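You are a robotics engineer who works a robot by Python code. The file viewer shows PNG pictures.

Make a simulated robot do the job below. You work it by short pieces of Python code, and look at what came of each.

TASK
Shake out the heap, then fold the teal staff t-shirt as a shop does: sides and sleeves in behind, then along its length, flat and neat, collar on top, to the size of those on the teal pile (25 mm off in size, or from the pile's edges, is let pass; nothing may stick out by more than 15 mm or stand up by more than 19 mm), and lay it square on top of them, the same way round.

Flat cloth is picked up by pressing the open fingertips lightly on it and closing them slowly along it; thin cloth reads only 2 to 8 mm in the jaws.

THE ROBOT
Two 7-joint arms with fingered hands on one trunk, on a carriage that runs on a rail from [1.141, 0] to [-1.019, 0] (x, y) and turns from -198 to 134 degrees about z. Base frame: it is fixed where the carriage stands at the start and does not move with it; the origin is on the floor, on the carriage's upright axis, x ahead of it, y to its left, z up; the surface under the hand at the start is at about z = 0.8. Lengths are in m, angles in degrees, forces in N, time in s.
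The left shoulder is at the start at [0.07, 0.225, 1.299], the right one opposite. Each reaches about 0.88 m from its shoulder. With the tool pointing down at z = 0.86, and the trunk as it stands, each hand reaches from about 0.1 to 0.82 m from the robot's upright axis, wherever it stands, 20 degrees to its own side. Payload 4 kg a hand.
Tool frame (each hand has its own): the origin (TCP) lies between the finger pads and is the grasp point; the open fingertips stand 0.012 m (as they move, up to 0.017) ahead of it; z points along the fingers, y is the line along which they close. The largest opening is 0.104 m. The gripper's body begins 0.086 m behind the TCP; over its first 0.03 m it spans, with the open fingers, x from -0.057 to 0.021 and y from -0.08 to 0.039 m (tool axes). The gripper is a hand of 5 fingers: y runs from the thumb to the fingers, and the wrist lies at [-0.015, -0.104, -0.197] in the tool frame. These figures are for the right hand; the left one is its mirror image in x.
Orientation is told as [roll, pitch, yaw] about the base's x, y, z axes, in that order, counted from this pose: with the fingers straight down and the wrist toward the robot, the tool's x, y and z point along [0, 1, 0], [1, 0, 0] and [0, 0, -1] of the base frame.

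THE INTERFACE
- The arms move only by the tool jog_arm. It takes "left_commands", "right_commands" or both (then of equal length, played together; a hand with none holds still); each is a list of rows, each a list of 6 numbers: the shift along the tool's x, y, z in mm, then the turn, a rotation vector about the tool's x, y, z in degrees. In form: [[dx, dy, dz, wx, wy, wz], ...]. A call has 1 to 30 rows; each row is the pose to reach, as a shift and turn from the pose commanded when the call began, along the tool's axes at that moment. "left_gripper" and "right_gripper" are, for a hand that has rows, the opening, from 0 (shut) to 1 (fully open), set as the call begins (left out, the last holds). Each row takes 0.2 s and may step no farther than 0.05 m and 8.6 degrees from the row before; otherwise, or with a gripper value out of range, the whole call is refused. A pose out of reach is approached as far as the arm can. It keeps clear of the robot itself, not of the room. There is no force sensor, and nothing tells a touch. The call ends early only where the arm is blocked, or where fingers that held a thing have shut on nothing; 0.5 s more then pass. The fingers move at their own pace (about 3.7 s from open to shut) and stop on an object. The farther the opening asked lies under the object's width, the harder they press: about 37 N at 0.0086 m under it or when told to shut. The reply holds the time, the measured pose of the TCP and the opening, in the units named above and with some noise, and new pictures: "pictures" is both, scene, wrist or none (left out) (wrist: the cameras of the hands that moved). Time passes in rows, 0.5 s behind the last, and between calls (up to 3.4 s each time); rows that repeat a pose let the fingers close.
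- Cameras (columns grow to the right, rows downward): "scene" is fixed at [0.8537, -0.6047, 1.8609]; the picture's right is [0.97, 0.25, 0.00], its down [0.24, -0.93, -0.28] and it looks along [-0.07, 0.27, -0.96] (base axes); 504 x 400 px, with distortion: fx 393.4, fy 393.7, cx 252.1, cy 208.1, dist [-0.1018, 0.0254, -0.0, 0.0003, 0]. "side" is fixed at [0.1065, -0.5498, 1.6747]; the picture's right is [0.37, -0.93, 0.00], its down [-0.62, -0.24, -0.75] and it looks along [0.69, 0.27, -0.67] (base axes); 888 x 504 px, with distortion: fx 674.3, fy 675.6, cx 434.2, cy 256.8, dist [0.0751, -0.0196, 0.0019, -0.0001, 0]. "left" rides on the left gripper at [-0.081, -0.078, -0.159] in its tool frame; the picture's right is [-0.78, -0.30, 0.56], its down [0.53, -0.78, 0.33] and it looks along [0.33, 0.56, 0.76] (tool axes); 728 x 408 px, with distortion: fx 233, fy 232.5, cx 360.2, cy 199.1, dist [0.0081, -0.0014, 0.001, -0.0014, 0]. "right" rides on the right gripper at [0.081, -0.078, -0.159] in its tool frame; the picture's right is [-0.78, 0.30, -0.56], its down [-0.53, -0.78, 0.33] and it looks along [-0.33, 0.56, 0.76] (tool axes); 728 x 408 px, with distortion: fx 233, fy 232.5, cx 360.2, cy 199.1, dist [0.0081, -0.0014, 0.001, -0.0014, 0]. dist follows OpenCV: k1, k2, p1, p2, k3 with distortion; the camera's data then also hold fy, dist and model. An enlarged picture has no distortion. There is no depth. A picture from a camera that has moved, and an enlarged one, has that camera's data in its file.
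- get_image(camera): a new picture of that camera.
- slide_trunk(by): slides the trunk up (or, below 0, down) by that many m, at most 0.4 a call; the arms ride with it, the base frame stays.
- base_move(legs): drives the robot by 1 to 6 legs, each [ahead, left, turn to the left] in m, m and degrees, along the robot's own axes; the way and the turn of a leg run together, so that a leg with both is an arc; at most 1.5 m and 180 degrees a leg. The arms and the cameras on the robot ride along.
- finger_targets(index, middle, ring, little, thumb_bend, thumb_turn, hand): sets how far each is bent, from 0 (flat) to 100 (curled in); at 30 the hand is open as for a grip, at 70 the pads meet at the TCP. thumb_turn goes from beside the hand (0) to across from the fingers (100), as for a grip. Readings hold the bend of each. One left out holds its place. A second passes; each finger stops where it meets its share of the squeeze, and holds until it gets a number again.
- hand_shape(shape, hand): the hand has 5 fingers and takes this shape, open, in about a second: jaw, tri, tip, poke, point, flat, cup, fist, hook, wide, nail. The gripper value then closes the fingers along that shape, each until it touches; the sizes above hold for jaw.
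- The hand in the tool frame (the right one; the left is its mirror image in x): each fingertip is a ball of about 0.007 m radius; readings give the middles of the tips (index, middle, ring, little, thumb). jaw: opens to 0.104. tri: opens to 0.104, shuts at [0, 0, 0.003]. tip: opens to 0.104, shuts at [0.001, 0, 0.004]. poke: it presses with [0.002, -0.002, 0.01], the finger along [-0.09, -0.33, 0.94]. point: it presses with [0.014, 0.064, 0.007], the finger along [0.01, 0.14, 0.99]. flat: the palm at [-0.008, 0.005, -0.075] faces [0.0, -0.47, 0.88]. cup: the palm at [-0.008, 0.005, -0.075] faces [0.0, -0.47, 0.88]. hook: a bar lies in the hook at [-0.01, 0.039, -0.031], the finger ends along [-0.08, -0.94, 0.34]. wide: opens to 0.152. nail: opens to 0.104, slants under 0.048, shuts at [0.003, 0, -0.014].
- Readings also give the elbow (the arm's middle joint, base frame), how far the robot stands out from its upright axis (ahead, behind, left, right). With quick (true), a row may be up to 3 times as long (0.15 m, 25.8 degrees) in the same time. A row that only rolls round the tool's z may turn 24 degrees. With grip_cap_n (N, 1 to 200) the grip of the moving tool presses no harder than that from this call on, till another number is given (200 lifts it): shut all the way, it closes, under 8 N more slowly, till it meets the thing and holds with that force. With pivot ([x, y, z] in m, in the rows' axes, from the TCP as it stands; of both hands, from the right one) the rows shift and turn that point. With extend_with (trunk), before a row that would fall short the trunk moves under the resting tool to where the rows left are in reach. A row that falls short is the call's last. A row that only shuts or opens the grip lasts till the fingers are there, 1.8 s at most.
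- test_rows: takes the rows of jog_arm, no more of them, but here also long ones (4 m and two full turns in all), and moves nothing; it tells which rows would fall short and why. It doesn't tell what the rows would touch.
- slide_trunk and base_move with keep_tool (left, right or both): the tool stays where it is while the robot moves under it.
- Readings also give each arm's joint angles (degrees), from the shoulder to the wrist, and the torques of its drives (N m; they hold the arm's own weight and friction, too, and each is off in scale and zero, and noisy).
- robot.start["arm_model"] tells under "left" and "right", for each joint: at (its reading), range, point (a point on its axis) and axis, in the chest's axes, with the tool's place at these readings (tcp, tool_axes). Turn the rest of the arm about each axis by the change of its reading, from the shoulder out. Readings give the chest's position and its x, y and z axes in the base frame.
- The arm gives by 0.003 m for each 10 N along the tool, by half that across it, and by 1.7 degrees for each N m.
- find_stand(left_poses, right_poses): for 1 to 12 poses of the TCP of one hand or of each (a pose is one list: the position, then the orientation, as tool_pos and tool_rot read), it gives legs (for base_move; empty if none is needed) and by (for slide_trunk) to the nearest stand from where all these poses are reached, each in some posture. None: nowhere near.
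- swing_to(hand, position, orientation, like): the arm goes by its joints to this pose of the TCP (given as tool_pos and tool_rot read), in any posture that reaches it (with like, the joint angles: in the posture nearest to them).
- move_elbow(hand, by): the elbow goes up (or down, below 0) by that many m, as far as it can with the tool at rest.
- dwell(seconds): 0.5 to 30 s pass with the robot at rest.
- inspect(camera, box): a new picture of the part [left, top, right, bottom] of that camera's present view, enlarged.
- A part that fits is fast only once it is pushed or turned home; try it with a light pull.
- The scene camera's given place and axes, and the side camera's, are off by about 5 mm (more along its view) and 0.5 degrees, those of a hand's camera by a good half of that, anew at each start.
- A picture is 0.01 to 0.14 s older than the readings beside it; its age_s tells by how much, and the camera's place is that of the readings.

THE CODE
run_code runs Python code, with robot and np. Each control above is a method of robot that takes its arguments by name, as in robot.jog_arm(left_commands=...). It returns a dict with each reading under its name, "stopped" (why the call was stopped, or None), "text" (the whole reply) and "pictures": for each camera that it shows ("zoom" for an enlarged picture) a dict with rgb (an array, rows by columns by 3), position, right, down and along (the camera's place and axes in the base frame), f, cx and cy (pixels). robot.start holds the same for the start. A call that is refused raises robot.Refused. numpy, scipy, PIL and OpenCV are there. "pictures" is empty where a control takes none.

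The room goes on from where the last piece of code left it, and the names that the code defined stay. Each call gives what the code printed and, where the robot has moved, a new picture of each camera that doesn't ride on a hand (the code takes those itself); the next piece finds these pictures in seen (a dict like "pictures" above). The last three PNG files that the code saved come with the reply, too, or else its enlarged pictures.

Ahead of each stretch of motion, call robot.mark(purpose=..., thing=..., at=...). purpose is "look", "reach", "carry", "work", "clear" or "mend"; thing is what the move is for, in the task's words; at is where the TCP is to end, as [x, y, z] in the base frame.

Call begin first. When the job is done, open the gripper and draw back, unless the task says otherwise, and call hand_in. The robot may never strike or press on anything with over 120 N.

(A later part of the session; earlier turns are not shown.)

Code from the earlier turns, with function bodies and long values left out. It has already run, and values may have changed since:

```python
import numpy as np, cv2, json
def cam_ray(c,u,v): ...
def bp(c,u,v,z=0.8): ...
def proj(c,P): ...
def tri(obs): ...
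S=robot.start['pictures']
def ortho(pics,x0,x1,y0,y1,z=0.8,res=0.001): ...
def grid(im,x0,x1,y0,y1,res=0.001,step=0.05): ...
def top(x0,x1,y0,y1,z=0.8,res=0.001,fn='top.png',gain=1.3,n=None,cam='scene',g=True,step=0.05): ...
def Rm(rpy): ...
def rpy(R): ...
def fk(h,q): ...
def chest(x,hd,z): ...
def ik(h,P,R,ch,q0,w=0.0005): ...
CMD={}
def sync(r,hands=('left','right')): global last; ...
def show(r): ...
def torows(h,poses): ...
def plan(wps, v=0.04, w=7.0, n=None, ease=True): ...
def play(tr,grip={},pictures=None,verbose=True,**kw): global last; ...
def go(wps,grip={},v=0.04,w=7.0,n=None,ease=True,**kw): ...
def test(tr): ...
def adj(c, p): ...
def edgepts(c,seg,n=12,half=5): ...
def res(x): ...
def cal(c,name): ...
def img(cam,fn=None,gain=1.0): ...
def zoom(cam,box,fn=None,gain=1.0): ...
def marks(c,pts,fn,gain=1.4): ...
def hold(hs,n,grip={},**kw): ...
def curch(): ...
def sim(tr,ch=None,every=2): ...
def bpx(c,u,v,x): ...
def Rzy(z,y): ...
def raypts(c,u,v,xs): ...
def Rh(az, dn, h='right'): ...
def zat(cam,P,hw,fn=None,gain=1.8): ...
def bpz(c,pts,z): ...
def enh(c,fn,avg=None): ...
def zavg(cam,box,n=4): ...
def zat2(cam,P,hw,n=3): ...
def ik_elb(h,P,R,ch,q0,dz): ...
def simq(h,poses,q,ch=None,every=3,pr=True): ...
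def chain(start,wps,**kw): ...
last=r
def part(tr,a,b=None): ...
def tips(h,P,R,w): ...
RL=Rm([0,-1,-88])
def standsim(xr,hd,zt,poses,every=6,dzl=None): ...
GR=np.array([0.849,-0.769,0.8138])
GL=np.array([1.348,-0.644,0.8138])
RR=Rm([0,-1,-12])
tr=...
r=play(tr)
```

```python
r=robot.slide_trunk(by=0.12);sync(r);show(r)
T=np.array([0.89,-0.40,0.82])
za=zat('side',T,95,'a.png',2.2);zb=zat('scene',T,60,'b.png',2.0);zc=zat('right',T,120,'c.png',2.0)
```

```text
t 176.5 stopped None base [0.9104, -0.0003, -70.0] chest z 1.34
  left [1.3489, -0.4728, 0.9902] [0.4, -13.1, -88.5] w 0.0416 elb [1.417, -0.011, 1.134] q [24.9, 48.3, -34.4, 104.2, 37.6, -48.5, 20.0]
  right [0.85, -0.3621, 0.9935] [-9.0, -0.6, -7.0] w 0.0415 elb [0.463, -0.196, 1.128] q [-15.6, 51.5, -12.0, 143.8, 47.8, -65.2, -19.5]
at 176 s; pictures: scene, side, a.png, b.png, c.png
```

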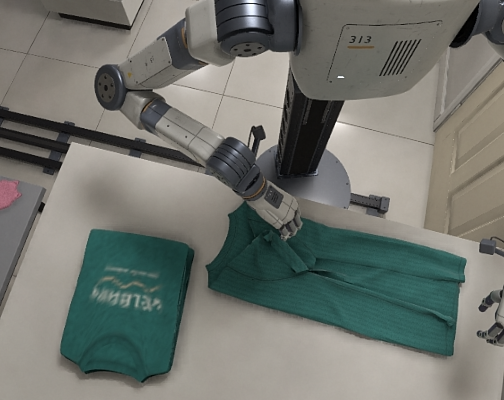

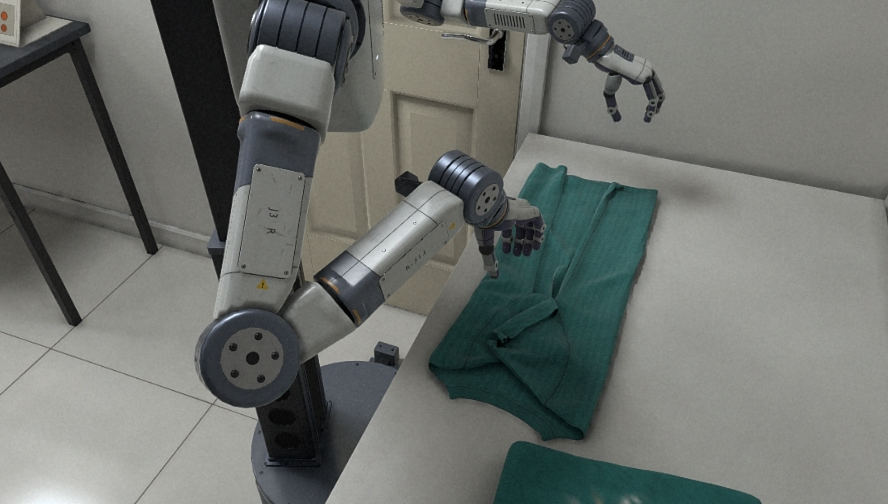

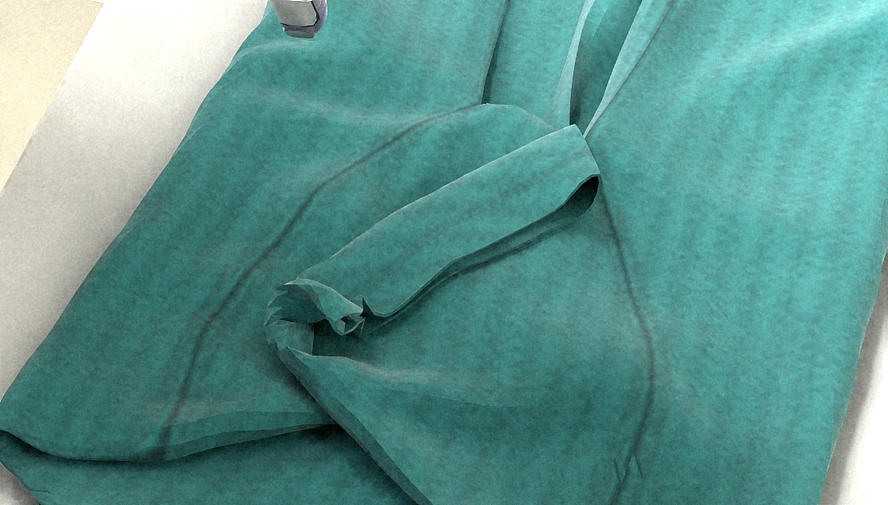

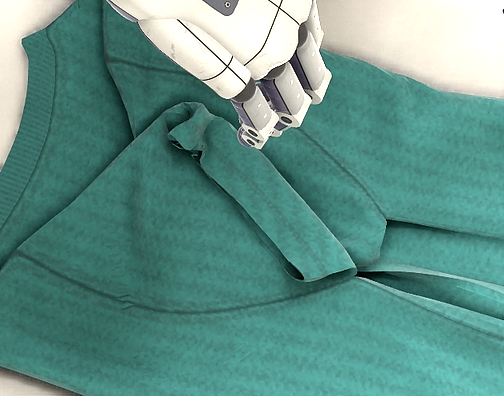

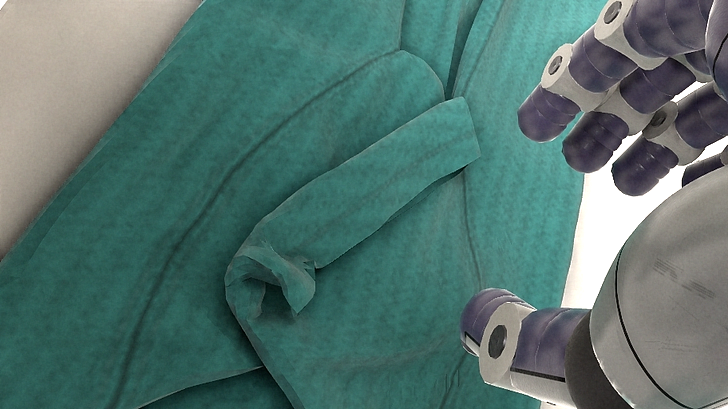

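```python
for n,o in dict(corner=[(598,176),(303,281),(480,157)],pit=[(575,125),(357,268),(465,97)],tip=[(350,330),(190,150),(298,313)],crest=[(290,283),(188,103),(245,255)],
  notch=[(365,303),(202,155),(316,267)],mark=[(625,465),(125,298),(455,378)],pitB=[(483,104),(386,221),(401,50)],cross=[(333,424),(137,141),(262,366)]).items():
    P,e=tri([(za,*o[0]),(zb,*o[1]),(zc,*o[2])]);print(n,P.round(4),np.round(e,4))
```

```text
corner [ 0.9334 -0.4454  0.8383] [0.0029 0.0013 0.0021]
pit [ 0.9646 -0.4292  0.831 ] [0.0031 0.0008 0.0027]
tip [ 0.8379 -0.3812  0.8269] [0.0028 0.0065 0.006 ]
crest [ 0.841  -0.3522  0.836 ] [0.0022 0.0052 0.0053]
notch [ 0.852  -0.382   0.8278] [0.0028 0.0007 0.0023]
mark [ 0.8277 -0.4829  0.8128] [0.0025 0.0009 0.0032]
pitB [ 0.9787 -0.3913  0.8144] [0.0027 0.0005 0.0023]
cross [ 0.8088 -0.3824  0.8108] [0.0018 0.002  0.0022]
at 176 s; pictures: none, as the robot has not moved
```

```python
Rs=Rm([0,0,-36]);A=np.array([0.857,-0.432,0.8315]);d=np.array([0.47,0.88,0])
tr=plan({'right':[(A+[0,0.005,0.07],Rm([-2,0,-28])),(A+[0,0,0.008],Rs),(A+d*0.015,Rs),(A+d*0.085,Rs),(A+d*0.115+[0,0,0.004],Rs),(A+d*0.13+[0,0,0.05],Rs)]},v=[0.035,0.025,0.012,0.016,0.016,0.025])
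sim(tr,every=5);r=test(tr)
robot.mark(purpose='work',thing='smooth the far sleeve flat',at=(A+d*0.115).tolist())
r=play(tr,{'right':0.58})
za=zat('side',T,95,'a.png',2.2);zb=zat('scene',T,60,'b.png',2.0);zc=img('right','c.png',1.7)
```

```text
right 0 [ 0.85 -0.38  0.98] err 0.000 0.0 elb [ 0.47 -0.2   1.12] q [-14.  50. -13. 141.  47. -65. -19.]
right 5 [ 0.86 -0.43  0.85] err 0.000 0.0 elb [ 0.54 -0.16  1.05] q [-14.  33. -16. 116.  33. -55. -12.]
right 10 [ 0.89 -0.38  0.83] err 0.000 0.0 elb [ 0.56 -0.11  1.04] q [-20.  25. -19. 119.  21. -54.  -8.]
right 15 [ 0.92 -0.32  0.87] err 0.000 0.0 elb [ 0.58 -0.06  1.04] q [-26.  20. -23. 129.   9. -61.  -5.]
right 16 [ 0.92 -0.32  0.88] err 0.000 0.0 elb [ 0.58 -0.06  1.04] q [-26.  19. -23. 132.   9. -63.  -4.]
every row is in reach
right fingertips at the last pose, as now bent (base frame): [[0.945, -0.329, 0.878], [0.935, -0.343, 0.878], [0.925, -0.356, 0.882], [0.918, -0.37, 0.894], [0.895, -0.3, 0.879]]
t 180.2 stopped None base [0.9104, -0.0003, -70.0] chest z 1.3399
  left [1.3492, -0.4726, 0.9912] [0.4, -13.2, -88.5] w 0.0416 elb [1.417, -0.011, 1.135] q [25.0, 48.4, -34.3, 104.2, 37.7, -48.5, 20.0]
  right [0.9183, -0.3174, 0.8821] [0.0, 0.0, -36.1] w 0.0593 elb [0.58, -0.064, 1.041] q [-25.6, 19.9, -23.1, 131.8, 8.8, -63.5, -3.6]
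at 180 s; pictures: scene, side, a.png, b.png, c.png
```

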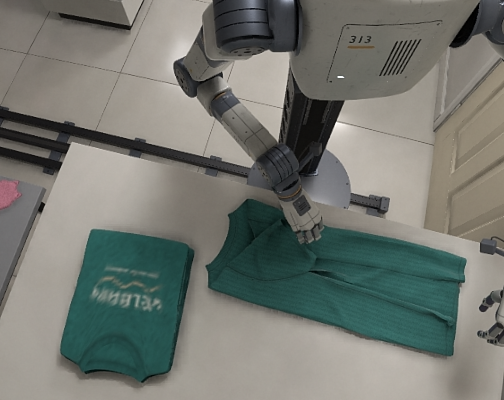

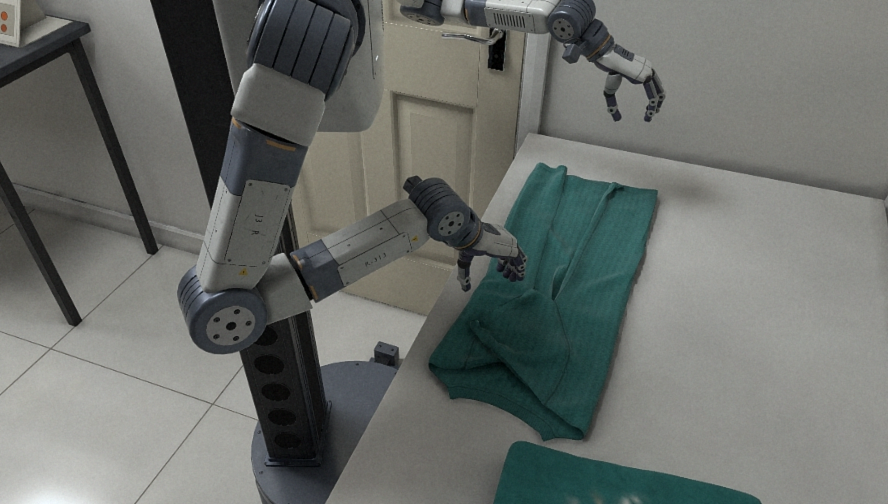

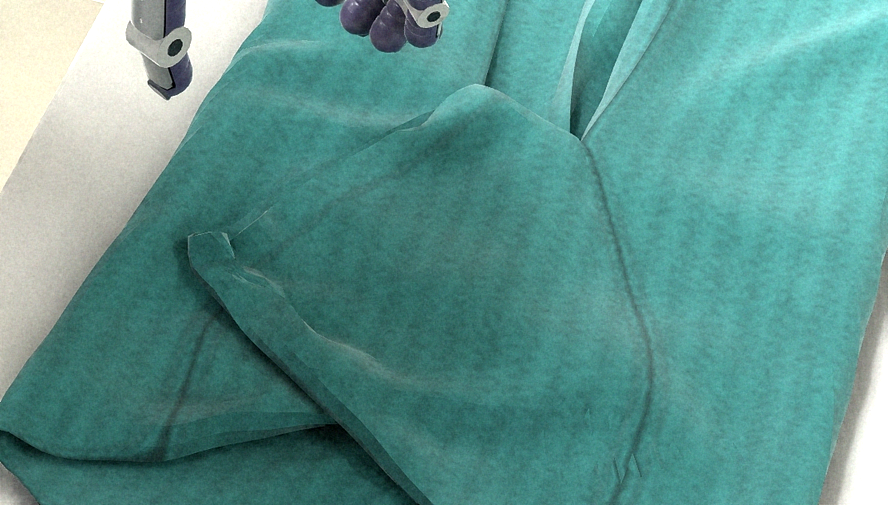

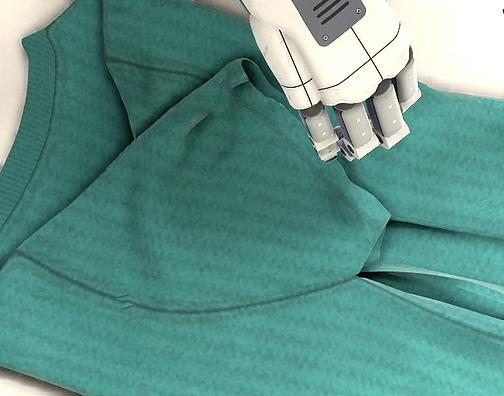

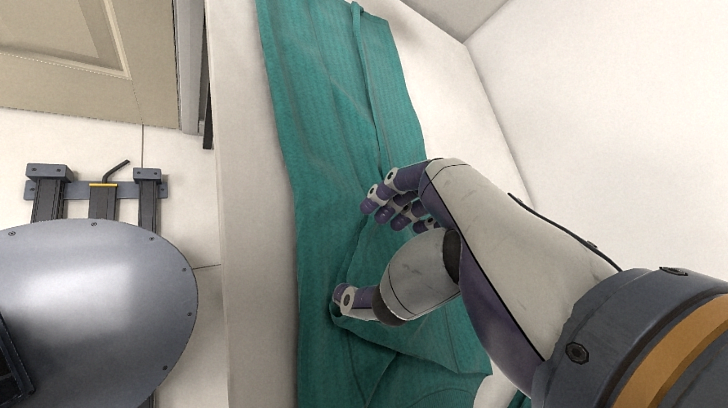

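```python
Rs=Rm([0,0,-10]);A=np.array([1.015,-0.338,0.8135])
tr=plan({'right':[(A+[-0.02,0.003,0.055],Rm([0,0,-18])),(A+[0,0,0.012],Rs),(A,Rs)]},v=[0.03,0.02,0.008])
t2=chain({'right':(A,Rs)},{'right':[(A+[0,0.019,0],Rs)]},v=0.007,ease=False)
t3=chain({'right':t2['right'][-1]},{'right':[(A+[0,0.019,0.03],Rs),([1.10,-0.42,0.93],Rm([0,0,-30]))]},v=[0.02,0.04])
tr={'right':tr['right']+t2['right']+t3['right']};r=test(tr)
robot.mark(purpose='work',thing='smooth the ridge out of the teal t-shirt',at=(A+[0,0.019,0]).tolist())
r=play(tr,{'right':0.8})
im=top(0.65,1.5,-0.7,-0.2,fn='a.png',gain=1.6,z=0.81);im=top(0.65,1.5,-0.7,-0.2,fn='b.png',gain=1.7,z=0.81,cam='side',n=2);c=img('right','c.png',1.6)
```

```text
every row is in reach
right fingertips at the last pose, as now bent (base frame): [[1.135, -0.434, 0.927], [1.127, -0.449, 0.927], [1.119, -0.464, 0.931], [1.113, -0.478, 0.943], [1.067, -0.402, 0.928]]
t 184.5 stopped None base [0.9104, -0.0003, -70.0] chest z 1.3401
  left [1.3491, -0.4728, 0.9911] [0.4, -13.2, -88.5] w 0.0416 elb [1.417, -0.012, 1.135] q [24.9, 48.4, -34.4, 104.2, 37.6, -48.5, 20.0]
  right [1.1001, -0.4209, 0.9309] [0.2, 0.3, -30.3] w 0.0815 elb [0.716, -0.279, 1.028] q [19.6, 11.5, -45.9, 107.2, 16.4, -75.4, 11.6]
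at 184 s; pictures: scene, side, a.png, b.png, c.png
```

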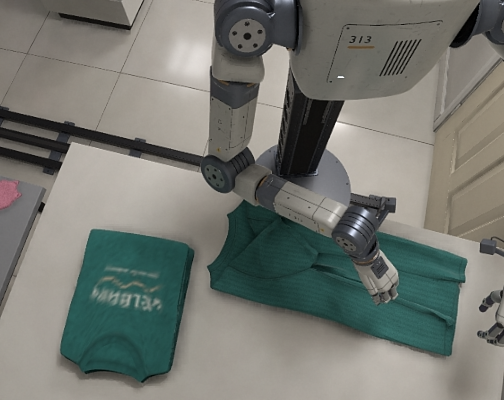

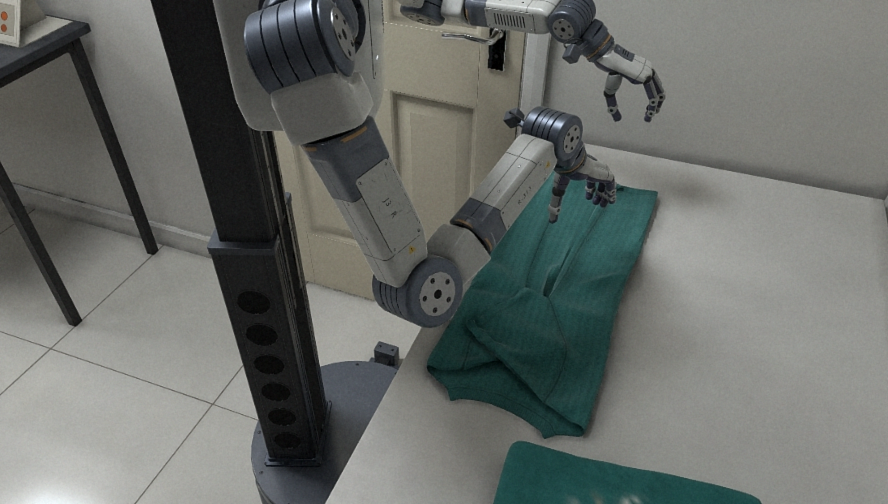

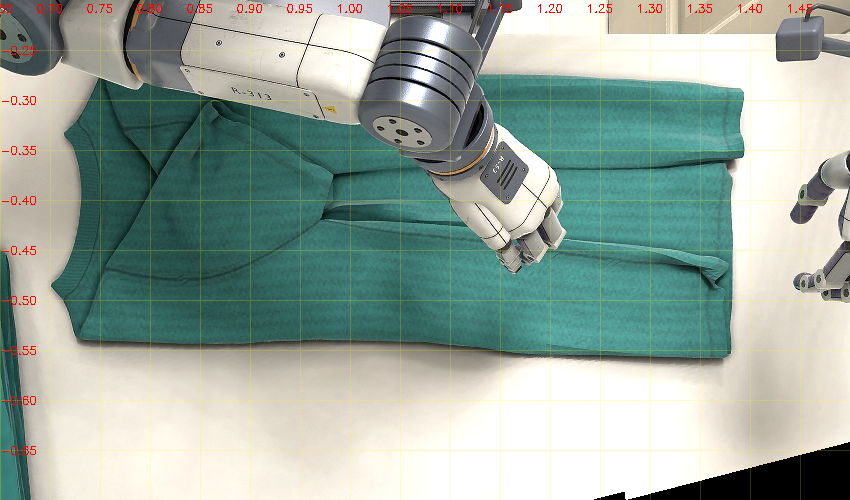

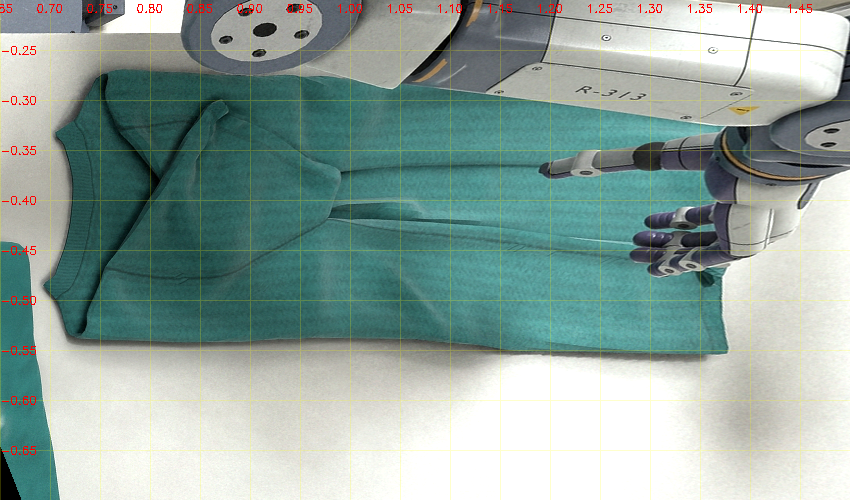

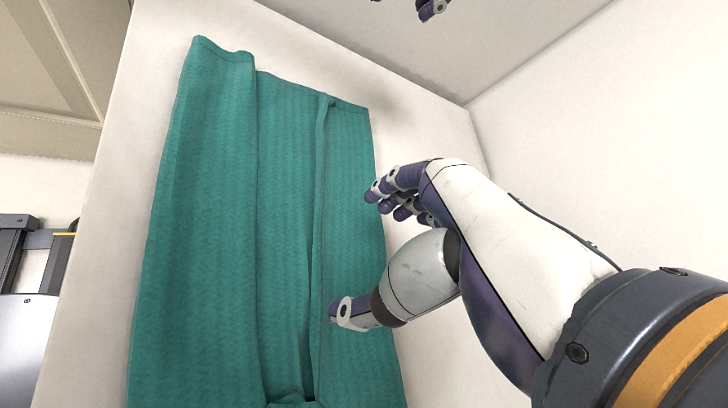

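```python
def segd(a,b,c,d):
    t=np.linspace(0,1,12)[:,None];P=a+t*(b-a);Q=c+t*(d-c);return np.linalg.norm(P[:,None]-Q[None],axis=2).min()
def links(h,pts,P,R):
    s=1 if h=='right' else -1
    return [(pts[1],pts[3],0.055),(pts[3],pts[5],0.05),(pts[5],P+R@np.array([-0.015*s,-0.02,-0.09]),0.045),(P+R@np.array([-0.015*s,-0.02,-0.09]),P,0.035),(P+R@np.array([0.081*s,-0.078,-0.159]),pts[6],0.022)]
def boxd(L,ch):
    c,C=ch;t=np.linspace(0,1,8)[:,None];m=9
    for a,b,rad in L[1:]:
        Pp=(a+t*(b-a)-c)@C
        for lo,hi in (([-0.06,-0.15,-0.17],[0.17,0.15,0.10]),([-0.2,-0.07,-1.3],[0.03,0.07,0.1])):
            m=min(m,np.linalg.norm(np.maximum(np.maximum(np.array(lo)-Pp,Pp-np.array(hi)),0),axis=1).min()-rad)
    return m
def both(seq,q,pr=1):
    # seq: list of (chest,{'left':(p,R),'right':(p,R)})
    q=dict(q)
    for i,(ch,ps) in enumerate(seq):
        L={};s=''
        for h in ('left','right'):
            q[h],e,a,pts=ik(h,*ps[h],ch,q[h]);L[h]=links(h,pts,*ps[h])
            s+=' %s %s e%.3f elb%s body%.2f q4 %.0f q6 %.0f|'%(h[0],ps[h][0].round(2),e,pts[3].round(2),boxd(L[h],ch),q[h][3],q[h][5])
        dd=min(segd(a,b,c,d)-r1-r2 for a,b,r1 in L['left'] for c,d,r2 in L['right'])
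        if i%pr==0 or i==len(seq)-1: print(i,'x%.2f'%ch[0][0],s,'arms%.2f'%dd)
    return q
def seqof(tr,ch): return [(ch,{h:tr[h][i] for h in tr}) for i in range(len(tr['left']))]
def seqbase(ps,a,b,keep,n=4):
    out=[]
    for s_ in np.linspace(0,1,n+1)[1:]:
        v=np.array(a)+(np.array(b)-np.array(a))*s_;ch=chest(*v);c0,C0=chest(*a)
        out.append((ch,ps if keep else {h:(ch[0]+ch[1]@C0.T@(ps[h][0]-c0),ch[1]@C0.T@ps[h][1]) for h in ps}))
    return out
print('chest corner',bp(S['scene'],310,92,1.17),bp(S['scene'],425,88,1.17),bp(S['scene'],300,5,1.42))
q0={h:np.array(last[h+'_joint angles']) for h in ('left','right')}
HL=np.array([1.368,-0.316,0.8145]);HR=np.array([1.358,-0.528,0.8145]);RHL=Rm([0,-1,-28]);RHR=Rm([0,-1,-5])
st0=(0.91,-70,1.34);st1=(0.96,-50,1.34);st2=(0.66,-50,1.34)
sq=seqbase(dict(CMD),st0,st1,True,2)
t1=plan({'left':[(HL+[0,0,0.06],RHL),(HL,RHL)],'right':[(HR+[0,0,0.06],RHR),(HR,RHR)]},v=0.1,w=20)
sq+=seqof(t1,chest(*st1))[::2]+seqof(t1,chest(*st1))[-1:]
def HP(dx,z,pit): return {'left':(np.array([HL[0]+dx,-0.310,z]),Rm([0,pit,-28])),'right':(np.array([HR[0]+dx,-0.522,z]),Rm([0,pit,-5]))}
sq+=[(chest(*st1),HP(*a)) for a in [(-0.04,0.91,0),(-0.09,0.98,-5),(-0.14,1.025,-10)]]
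sq+=seqbase(HP(-0.14,1.025,-10),st1,st2,False,1)
sq+=[(chest(*st2),HP(*a)) for a in [(-0.48,0.98,-18),(-0.53,0.91,-25),(-0.57,0.85,-30)]]
q=both(sq,q0)
```

```text
chest corner [ 0.85564998 -0.13178798  1.17      ] [ 1.08762462 -0.05610259  1.17      ] [ 0.81138983 -0.16101809  1.42      ]
0 x0.94  l [ 1.35 -0.47  0.99] e0.000 elb[ 1.4  -0.01  1.11] body0.20 q4 98 q6 -53| r [ 1.1  -0.42  0.93] e0.000 elb[ 0.71 -0.3   1.03] body0.10 q4 118 q6 -75| arms0.16
1 x0.96  l [ 1.35 -0.47  0.99] e0.000 elb[ 1.39 -0.01  1.1 ] body0.17 q4 91 q6 -54| r [ 1.1  -0.42  0.93] e0.000 elb[ 0.7  -0.32  1.05] body0.11 q4 128 q6 -72| arms0.16
2 x0.96  l [ 1.35 -0.46  0.99] e0.000 elb[ 1.39 -0.    1.09] body0.16 q4 95 q6 -57| r [ 1.12 -0.43  0.93] e0.000 elb[ 0.72 -0.33  1.05] body0.11 q4 124 q6 -72| arms0.13
3 x0.96  l [ 1.36 -0.41  0.98] e0.000 elb[1.38 0.03 1.07] body0.15 q4 104 q6 -65| r [ 1.2  -0.46  0.93] e0.000 elb[ 0.8  -0.36  1.04] body0.14 q4 109 q6 -71| arms0.06
4 x0.96  l [ 1.36 -0.37  0.96] e0.000 elb[1.36 0.06 1.06] body0.13 q4 110 q6 -73| r [ 1.27 -0.49  0.92] e0.000 elb[ 0.87 -0.38  1.05] body0.15 q4 92 q6 -67| arms0.04
5 x0.96  l [ 1.37 -0.34  0.93] e0.000 elb[1.34 0.08 1.04] body0.12 q4 110 q6 -79| r [ 1.32 -0.51  0.91] e0.000 elb[ 0.92 -0.39  1.07] body0.14 q4 76 q6 -61| arms0.06
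6 x0.96  l [ 1.37 -0.32  0.9 ] e0.000 elb[1.31 0.07 1.03] body0.12 q4 107 q6 -83| r [ 1.35 -0.53  0.89] e0.000 elb[ 0.95 -0.39  1.09] body0.14 q4 63 q6 -56| arms0.06
7 x0.96  l [ 1.37 -0.32  0.86] e0.000 elb[1.29 0.07 1.02] body0.12 q4 99 q6 -83| r [ 1.36 -0.53  0.86] e0.000 elb[ 0.96 -0.39  1.09] body0.13 q4 54 q6 -51| arms0.05
8 x0.96  l [ 1.37 -0.32  0.81] e0.000 elb[1.29 0.07 1.02] body0.13 q4 92 q6 -76| r [ 1.36 -0.53  0.81] e0.000 elb[ 0.98 -0.38  1.09] body0.12 q4 43 q6 -44| arms0.05
9 x0.96  l [ 1.37 -0.32  0.81] e0.000 elb[1.29 0.07 1.02] body0.13 q4 92 q6 -76| r [ 1.36 -0.53  0.81] e0.000 elb[ 0.98 -0.38  1.09] body0.12 q4 43 q6 -44| arms0.05
10 x0.96  l [ 1.33 -0.31  0.91] e0.000 elb[1.28 0.06 1.02] body0.10 q4 109 q6 -95| r [ 1.32 -0.52  0.91] e0.000 elb[ 0.92 -0.4   1.08] body0.15 q4 73 q6 -62| arms0.05
11 x0.96  l [ 1.28 -0.31  0.98] e0.000 elb[1.26 0.03 1.02] body0.06 q4 118 q6 -107| r [ 1.27 -0.52  0.98] e0.000 elb[ 0.86 -0.41  1.08] body0.17 q4 93 q6 -68| arms0.05
12 x0.96  l [ 1.23 -0.31  1.02] e0.000 elb[1.21 0.01 1.01] body0.02 q4 122 q6 -113| r [ 1.22 -0.52  1.02] e0.000 elb[ 0.81 -0.41  1.08] body0.19 q4 105 q6 -70| arms0.06
13 x0.66  l [ 0.93 -0.31  1.02] e0.000 elb[0.91 0.01 1.01] body0.02 q4 122 q6 -113| r [ 0.92 -0.52  1.02] e0.000 elb[ 0.51 -0.41  1.08] body0.19 q4 105 q6 -70| arms0.06
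14 x0.66  l [ 0.89 -0.31  0.98] e0.000 elb[0.9  0.03 1.01] body0.02 q4 114 q6 -107| r [ 0.88 -0.52  0.98] e0.000 elb[ 0.44 -0.37  1.06] body0.19 q4 107 q6 -55| arms0.07
15 x0.66  l [ 0.84 -0.31  0.91] e0.000 elb[0.88 0.04 1.  ] body0.05 q4 98 q6 -103| r [ 0.83 -0.52  0.91] e0.000 elb[ 0.4  -0.32  1.05] body0.21 q4 100 q6 -43| arms0.07
16 x0.66  l [ 0.8  -0.31  0.85] e0.000 elb[0.84 0.03 1.01] body0.03 q4 79 q6 -100| r [ 0.79 -0.52  0.85] e0.000 elb[ 0.4  -0.27  1.03] body0.21 q4 90 q6 -45| arms0.07
at 184 s; pictures: none, as the robot has not moved
```

```python
def leg(dx):
    hd=np.radians(last['robot x, y, heading'][2]);return [float(dx*np.cos(hd)),float(-dx*np.sin(hd)),0]
HL=np.array([1.368,-0.325,0.8125]);HR=np.array([1.364,-0.526,0.8125]);RHL=Rm([0,2,-35]);RHR=Rm([0,2,-5])
robot.mark(purpose='reach',thing='hem corners of the teal t-shirt',at=HR.tolist())
r=robot.base_move(legs=[leg(0.04),[0,0,20]],keep_tool='both');sync(r);show(r)
tr=plan({'left':[([1.365,-0.36,0.95],Rm([0,-4,-55])),(HL+[0,0,0.055],RHL)],'right':[([1.24,-0.50,0.92],Rm([0,0,-18])),(HR+[0,0,0.055],RHR)]},v=0.04,w=7)
both(seqof(tr,curch()),{h:np.array(last[h+'_joint angles']) for h in tr},3);r=test(tr)
if 'every row is in reach' in r['text']:
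    r=play(tr,{'left':0.42,'right':0.42})
    c=zat('right',HR,110);marks(c,tips('right',HR,RHR,0.044),'a.png',1.7)
    c=zat('left',HL,110);marks(c,tips('left',HL,RHL,0.044),'b.png',1.6)
```

```text
t 189.3 stopped None base [0.9514, 0.0034, -50.0] chest z 1.3401
  left [1.3473, -0.4744, 0.991] [0.2, -13.2, -88.6] w 0.0416 elb [1.386, -0.013, 1.099] q [39.9, 19.8, -49.1, 90.6, 33.8, -53.8, 10.7]
  right [1.0982, -0.4219, 0.9308] [0.4, -0.1, -30.3] w 0.0815 elb [0.693, -0.326, 1.053] q [-0.6, 33.9, -27.1, 126.7, 17.5, -71.9, 22.1]
0 x0.95  l [ 1.35 -0.46  0.99] e0.000 elb[ 1.38 -0.    1.09] body0.17 q4 94 q6 -56| r [ 1.11 -0.43  0.93] e0.000 elb[ 0.7  -0.33  1.05] body0.11 q4 124 q6 -72| arms0.14
3 x0.95  l [ 1.36 -0.39  0.97] e0.000 elb[1.37 0.04 1.07] body0.14 q4 106 q6 -71| r [ 1.19 -0.48  0.93] e0.000 elb[ 0.78 -0.37  1.05] body0.15 q4 107 q6 -69| arms0.07
6 x0.95  l [ 1.37 -0.34  0.93] e0.000 elb[1.34 0.06 1.05] body0.13 q4 106 q6 -81| r [ 1.28 -0.51  0.91] e0.000 elb[ 0.88 -0.4   1.07] body0.16 q4 82 q6 -64| arms0.04
9 x0.95  l [ 1.37 -0.32  0.87] e0.000 elb[1.31 0.06 1.03] body0.13 q4 99 q6 -81| r [ 1.36 -0.53  0.87] e0.000 elb[ 0.98 -0.39  1.11] body0.13 q4 49 q6 -53| arms0.05
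every row is in reach
left fingertips at the last pose, as now bent (base frame): [[1.387, -0.346, 0.862], [1.397, -0.332, 0.862], [1.407, -0.318, 0.866], [1.417, -0.307, 0.878], [1.344, -0.308, 0.865]]
right fingertips at the last pose, as now bent (base frame): [[1.414, -0.524, 0.862], [1.411, -0.54, 0.862], [1.411, -0.557, 0.865], [1.41, -0.572, 0.881], [1.316, -0.521, 0.867]]
t 192.1 stopped None base [0.9514, 0.0034, -50.0] chest z 1.34
  left [1.3682, -0.325, 0.8674] [-0.1, 2.1, -35.1] w 0.0442 elb [1.31, 0.062, 1.032] q [17.5, 17.8, -42.3, 99.1, -4.6, -81.1, 58.5]
  right [1.3643, -0.5258, 0.8677] [0.0, 2.0, -4.9] w 0.044 elb [0.978, -0.397, 1.111] q [45.2, 3.6, -40.7, 48.9, 43.0, -52.6, -23.4]
at 192 s; pictures: scene, side, a.png, b.png
```

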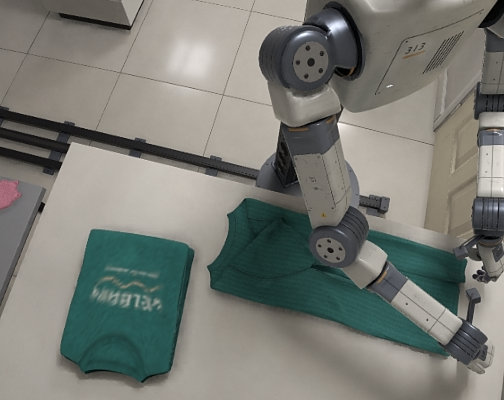

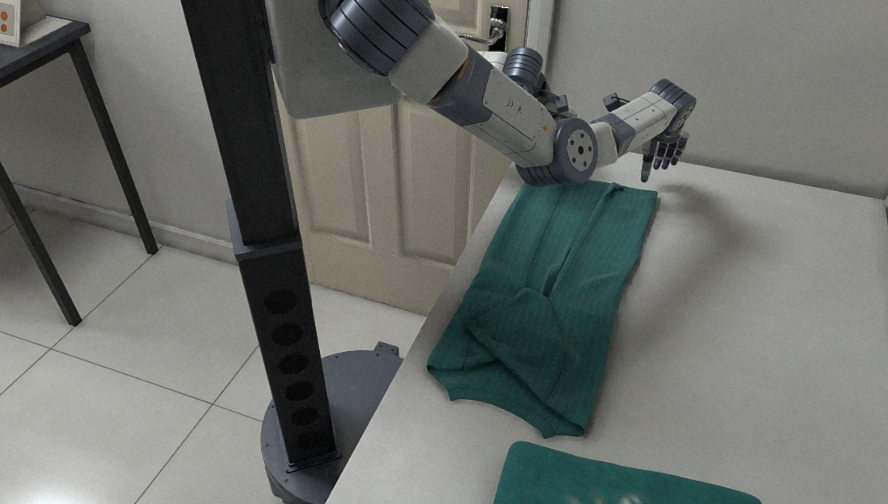

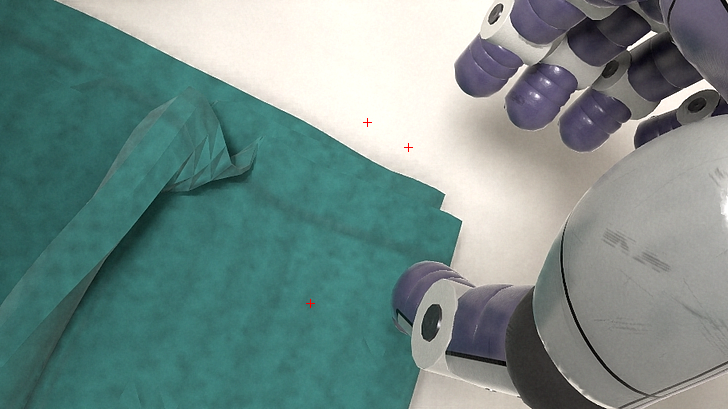

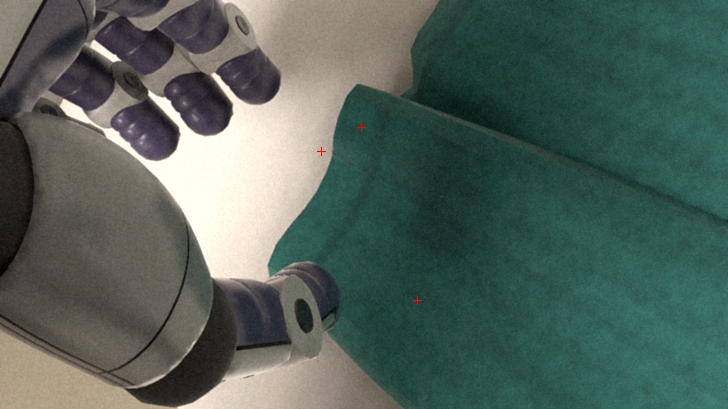

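```python
HL=np.array([1.377,-0.324,0.8125]);HR=np.array([1.365,-0.527,0.8125])
r=go({'right':[(HR+[0,0,0.025],RHR),(HR,RHR)],'left':[(HL+[0,0,0.025],RHL),(HL,RHL)]},v=[0.018,0.012],verbose=False)
print(r['right_tool_pos'],r['left_tool_pos'])
r=hold(['left','right'],2,{'left':0.0,'right':0.0},grip_cap_n=18)
print(r['left_fingertips'],r['right_fingertips'])
c=zat('right',HR,90,'a.png',1.8);c=zat('left',HL,90,'b.png',1.7)
```

```text
[1.3651, -0.5265, 0.8141] [1.3764, -0.3244, 0.8137]
t 196.4 stopped None base [0.9514, 0.0034, -50.0] chest z 1.34
  left [1.3757, -0.324, 0.8151] [-0.2, 2.0, -35.2] w 0.0 elb [1.302, 0.065, 1.028] q [16.0, 16.9, -42.6, 90.3, -6.5, -71.9, 60.1]
  right [1.3649, -0.526, 0.8154] [0.0, 1.9, -4.9] w 0.0 elb [1.003, -0.383, 1.117] q [46.5, -1.3, -39.4, 33.0, 46.8, -43.4, -33.2]
[[-0.0067, 0.0026, 0.0038], [0.0107, 0.0024, 0.0043], [0.0281, 0.0002, 0.0005], [0.0429, 0.0021, -0.0119], [-0.0005, -0.0102, 0.0034]] [[0.0122, 0.0008, 0.004], [-0.0112, 0.0058, 0.0045], [-0.0285, 0.0, 0.0008], [-0.0428, 0.0016, -0.0115], [0.0001, -0.0124, 0.0041]]
at 197 s; pictures: scene, side, a.png, b.png
```

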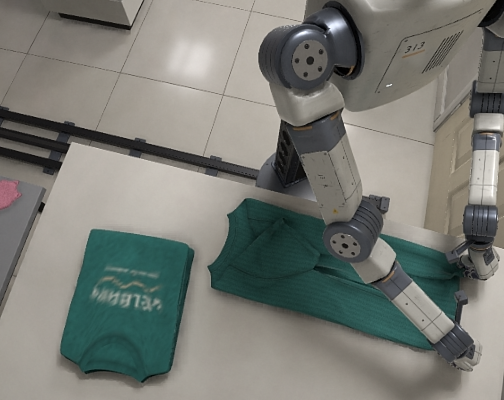

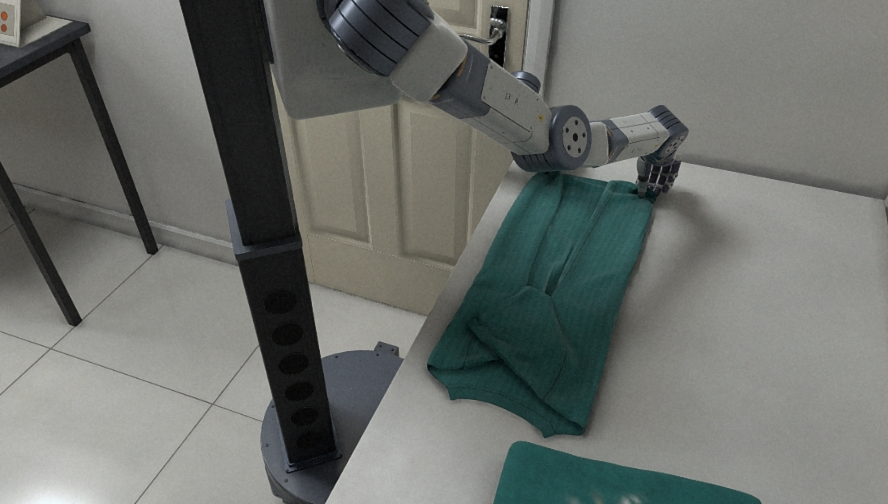

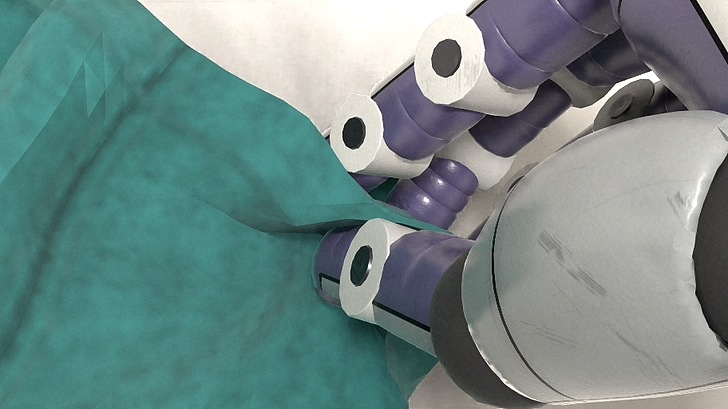

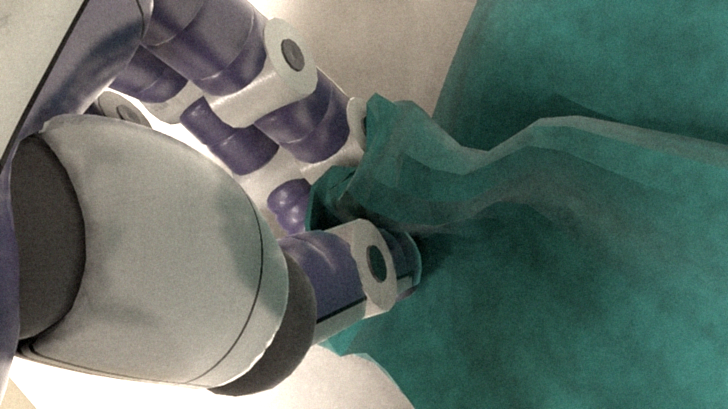

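```python
def HP(xl,xr,z,pit,yl=-0.322,yr=-0.525): return (np.array([xl,yl,z]),Rm([0,pit,-38])),(np.array([xr,yr,z]),Rm([0,pit,-6]))
w=[HP(1.368,1.357,0.85,0),HP(1.335,1.324,0.92,-2)]
robot.mark(purpose='work',thing='fold the hem of the teal t-shirt up to its shoulders',at=[0.78,-0.51,0.85])
r=go({'left':[a[0] for a in w],'right':[a[1] for a in w]},v=0.022)
print(r['left_fingertips'],r['right_fingertips'])
c=img('right','a.png',1.7);c=img('left','b.png',1.6);zb=zat('scene',[1.33,-0.42,0.87],70,'c.png',1.8)
```

```text
t 199.2 stopped None base [0.9514, 0.0034, -50.0] chest z 1.3402
  left [1.3348, -0.3218, 0.9203] [0.0, -2.1, -37.8] w 0.0 elb [1.303, 0.064, 1.029] q [16.4, 17.2, -44.4, 110.1, -9.1, -88.4, 57.3]
  right [1.3246, -0.5241, 0.9206] [0.0, -1.8, -6.1] w 0.0 elb [0.916, -0.409, 1.089] q [38.7, 12.8, -37.8, 71.9, 41.5, -60.0, -15.9]
[[-0.0074, 0.003, 0.0041], [0.0117, 0.0018, 0.0033], [0.0281, 0.0002, 0.0005], [0.0429, 0.0021, -0.0119], [-0.0002, -0.0089, 0.0028]] [[0.0106, -0.0006, 0.003], [-0.0106, 0.0053, 0.0043], [-0.0285, 0.0, 0.0008], [-0.0428, 0.0016, -0.0115], [-0.002, -0.0084, 0.0033]]
at 199 s; pictures: scene, side, a.png, b.png, c.png
```

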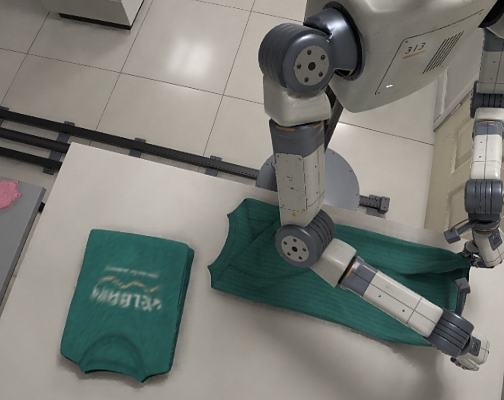

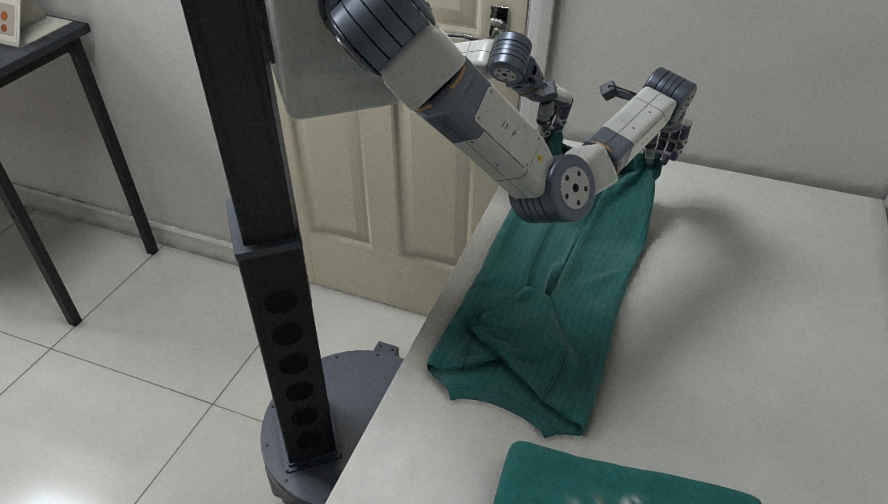

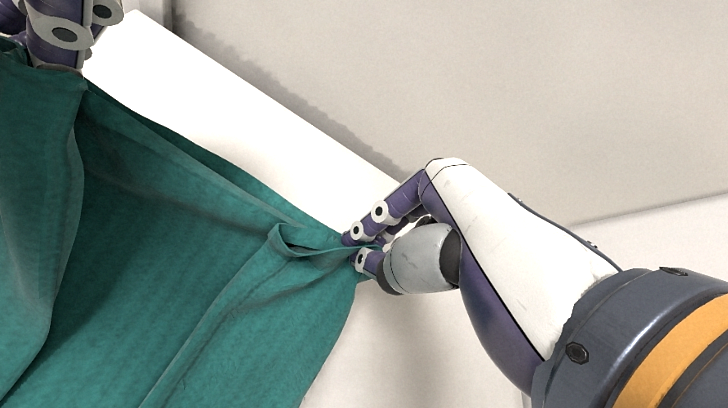

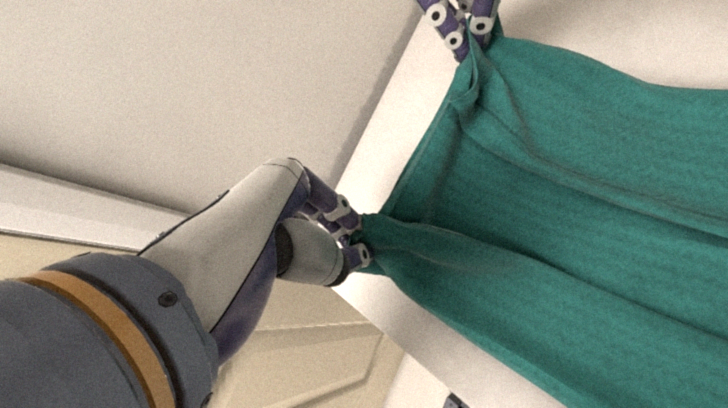

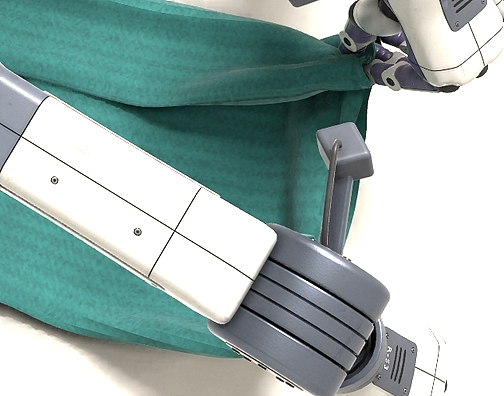

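```python
robot.mark(purpose='mend',thing='grip on the near hem corner',at=[1.36,-0.325,0.815])
w=[HP(1.366,1.355,0.86,0,-0.316),HP(1.376,1.364,0.828,1,-0.328)]
r=go({'left':[a[0] for a in w],'right':[a[1] for a in w]},v=0.022,verbose=False)
r=hold(['left'],1,{'left':0.7},verbose=False)
r=go({'left':[([1.378,-0.328,0.865],Rm([0,1,-38]))]},v=0.025)
c=zat('left',[1.36,-0.33,0.81],130,'a.png',1.7);c=img('right','b.png',1.7);zb=zat('scene',[1.33,-0.38,0.81],55,'c.png',1.8)
```

```text
t 203.2 stopped None base [0.9514, 0.0034, -50.0] chest z 1.3407
  left [1.3779, -0.3274, 0.8651] [-0.2, 0.9, -37.8] w 0.0749 elb [1.318, 0.066, 1.036] q [18.0, 19.3, -42.6, 98.3, -3.3, -77.6, 56.9]
  right [1.3645, -0.5242, 0.8289] [-0.1, 1.2, -5.9] w 0.0 elb [0.988, -0.385, 1.108] q [44.3, 0.9, -39.5, 40.7, 43.7, -45.7, -27.9]
at 203 s; pictures: scene, side, a.png, b.png, c.png
```

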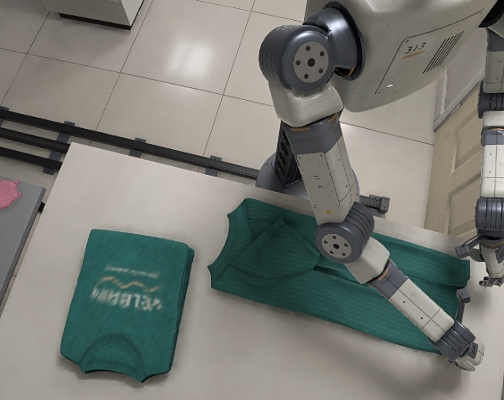

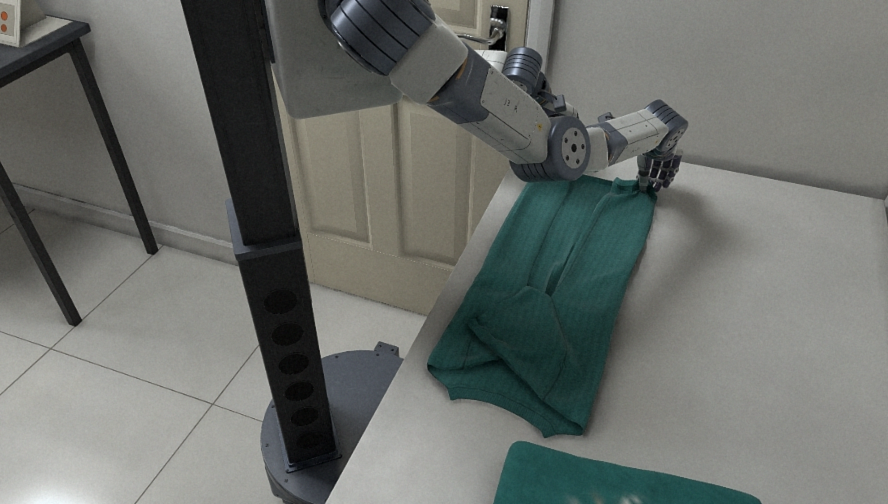

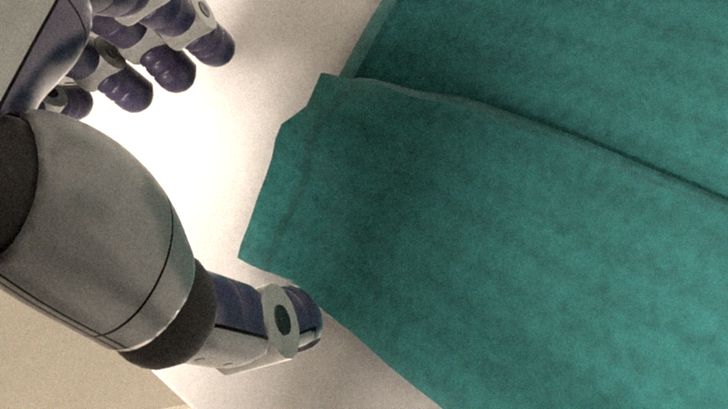

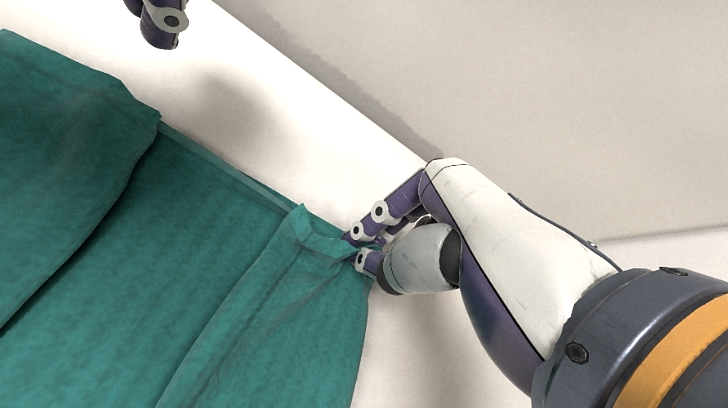

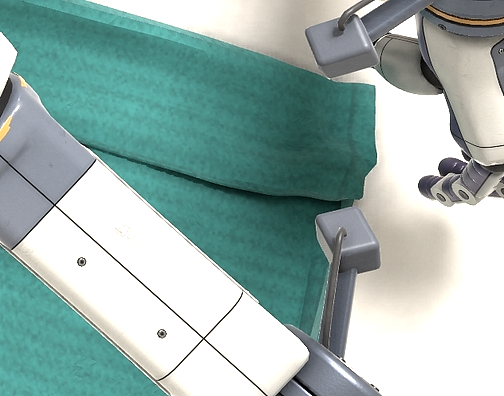

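```python
zl=zat('left',[1.36,-0.33,0.81],130)
print('fold corner',tri([(zl,240,258),(zb,375,86)]),'\nflap corner',tri([(zl,322,73),(zb,362,197)]))
print('body hem',bp(zl,342,72,0.803),bp(zl,378,5,0.803),'fold',bp(zl,380,358,0.812))
```

```text
fold corner (array([ 1.41630372, -0.28239898,  0.77902545]), [np.float64(0.0011455588395479339), np.float64(0.0011455588395475908)]) 
flap corner (array([ 1.3925681 , -0.36613004,  0.82100894]), [np.float64(0.0012117285463759176), np.float64(0.0012117285463756106)])
body hem [ 1.39402453 -0.37155624  0.803     ] [ 1.39178231 -0.40145182  0.803     ] fold [ 1.3343201  -0.28992196  0.812     ]
at 203 s; pictures: 671_zoom.png
```

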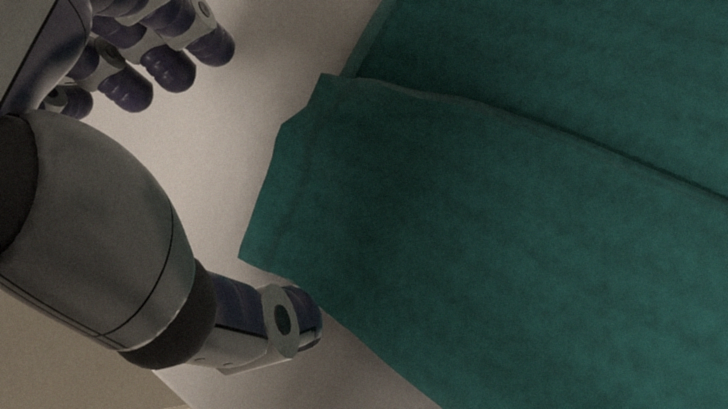

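```python
HL=np.array([1.372,-0.319,0.8115]);RHL=Rm([0,3,-24])
tr=plan({'left':[(HL+[0,0,0.028],RHL),(HL,RHL)]},v=[0.016,0.012],w=6);r=test(tr)
r=play(tr,{'left':0.62},verbose=False);print(r['left_tool_pos'])
r=hold(['left'],2,{'left':0.0},grip_cap_n=18);print(r['left_fingertips'])
c=zat('left',HL,90,'a.png',1.7)
def HP(xl,xr,z,pit,yl=-0.318,yr=-0.525,yawl=-32): return (np.array([xl,yl,z]),Rm([0,pit,yawl])),(np.array([xr,yr,z]),Rm([0,pit,-6]))
w=[HP(1.364,1.357,0.85,0),HP(1.328,1.322,0.92,-2)]
robot.mark(purpose='work',thing='fold the hem of the teal t-shirt up to its shoulders',at=[0.78,-0.51,0.85])
r=go({'left':[a[0] for a in w],'right':[a[1] for a in w]},v=0.022)
print(r['left_fingertips'],r['right_fingertips'])
c=img('right','b.png',1.7);c=img('left','c.png',1.6)
```

```text
every row is in reach
left fingertips at the last pose, as now bent (base frame): [[1.409, -0.342, 0.805], [1.416, -0.327, 0.805], [1.423, -0.312, 0.809], [1.431, -0.298, 0.822], [1.331, -0.301, 0.811]]
[1.3718, -0.3197, 0.8142]
t 209.2 stopped None base [0.9514, 0.0034, -50.0] chest z 1.3407
  left [1.3708, -0.3202, 0.8139] [-0.4, 3.0, -24.4] w 0.0 elb [1.284, 0.054, 1.022] q [15.2, 13.3, -41.1, 89.2, -11.2, -78.1, 68.2]
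  right [1.3641, -0.5241, 0.8293] [-0.1, 1.1, -5.9] w 0.0 elb [0.988, -0.385, 1.108] q [44.3, 0.9, -39.5, 40.7, 43.7, -45.7, -27.9]
[[-0.0024, 0.0008, 0.0031], [0.01, -0.0001, 0.0031], [0.0268, -0.0002, 0.0003], [0.0438, 0.0023, -0.0117], [0.0006, -0.0169, 0.0039]]
t 211.1 stopped None base [0.9514, 0.0034, -50.0] chest z 1.3404
  left [1.3278, -0.3179, 0.9198] [-0.2, -2.0, -32.1] w 0.0 elb [1.291, 0.058, 1.024] q [15.6, 14.9, -44.8, 109.9, -13.1, -92.2, 61.6]
  right [1.3223, -0.5242, 0.9207] [0.0, -2.0, -6.1] w 0.0 elb [0.914, -0.408, 1.088] q [38.2, 12.9, -37.2, 72.4, 41.5, -60.1, -16.2]
[[-0.008, 0.0027, 0.0038], [0.0098, -0.0005, 0.005], [0.0268, -0.0002, 0.0003], [0.0438, 0.0023, -0.0117], [-0.002, -0.0152, 0.005]] [[0.0106, -0.0006, 0.003], [-0.0106, 0.0053, 0.0043], [-0.0285, 0.0, 0.0008], [-0.0428, 0.0016, -0.0115], [-0.002, -0.0084, 0.0033]]
at 211 s; pictures: scene, side, a.png, b.png, c.png
```

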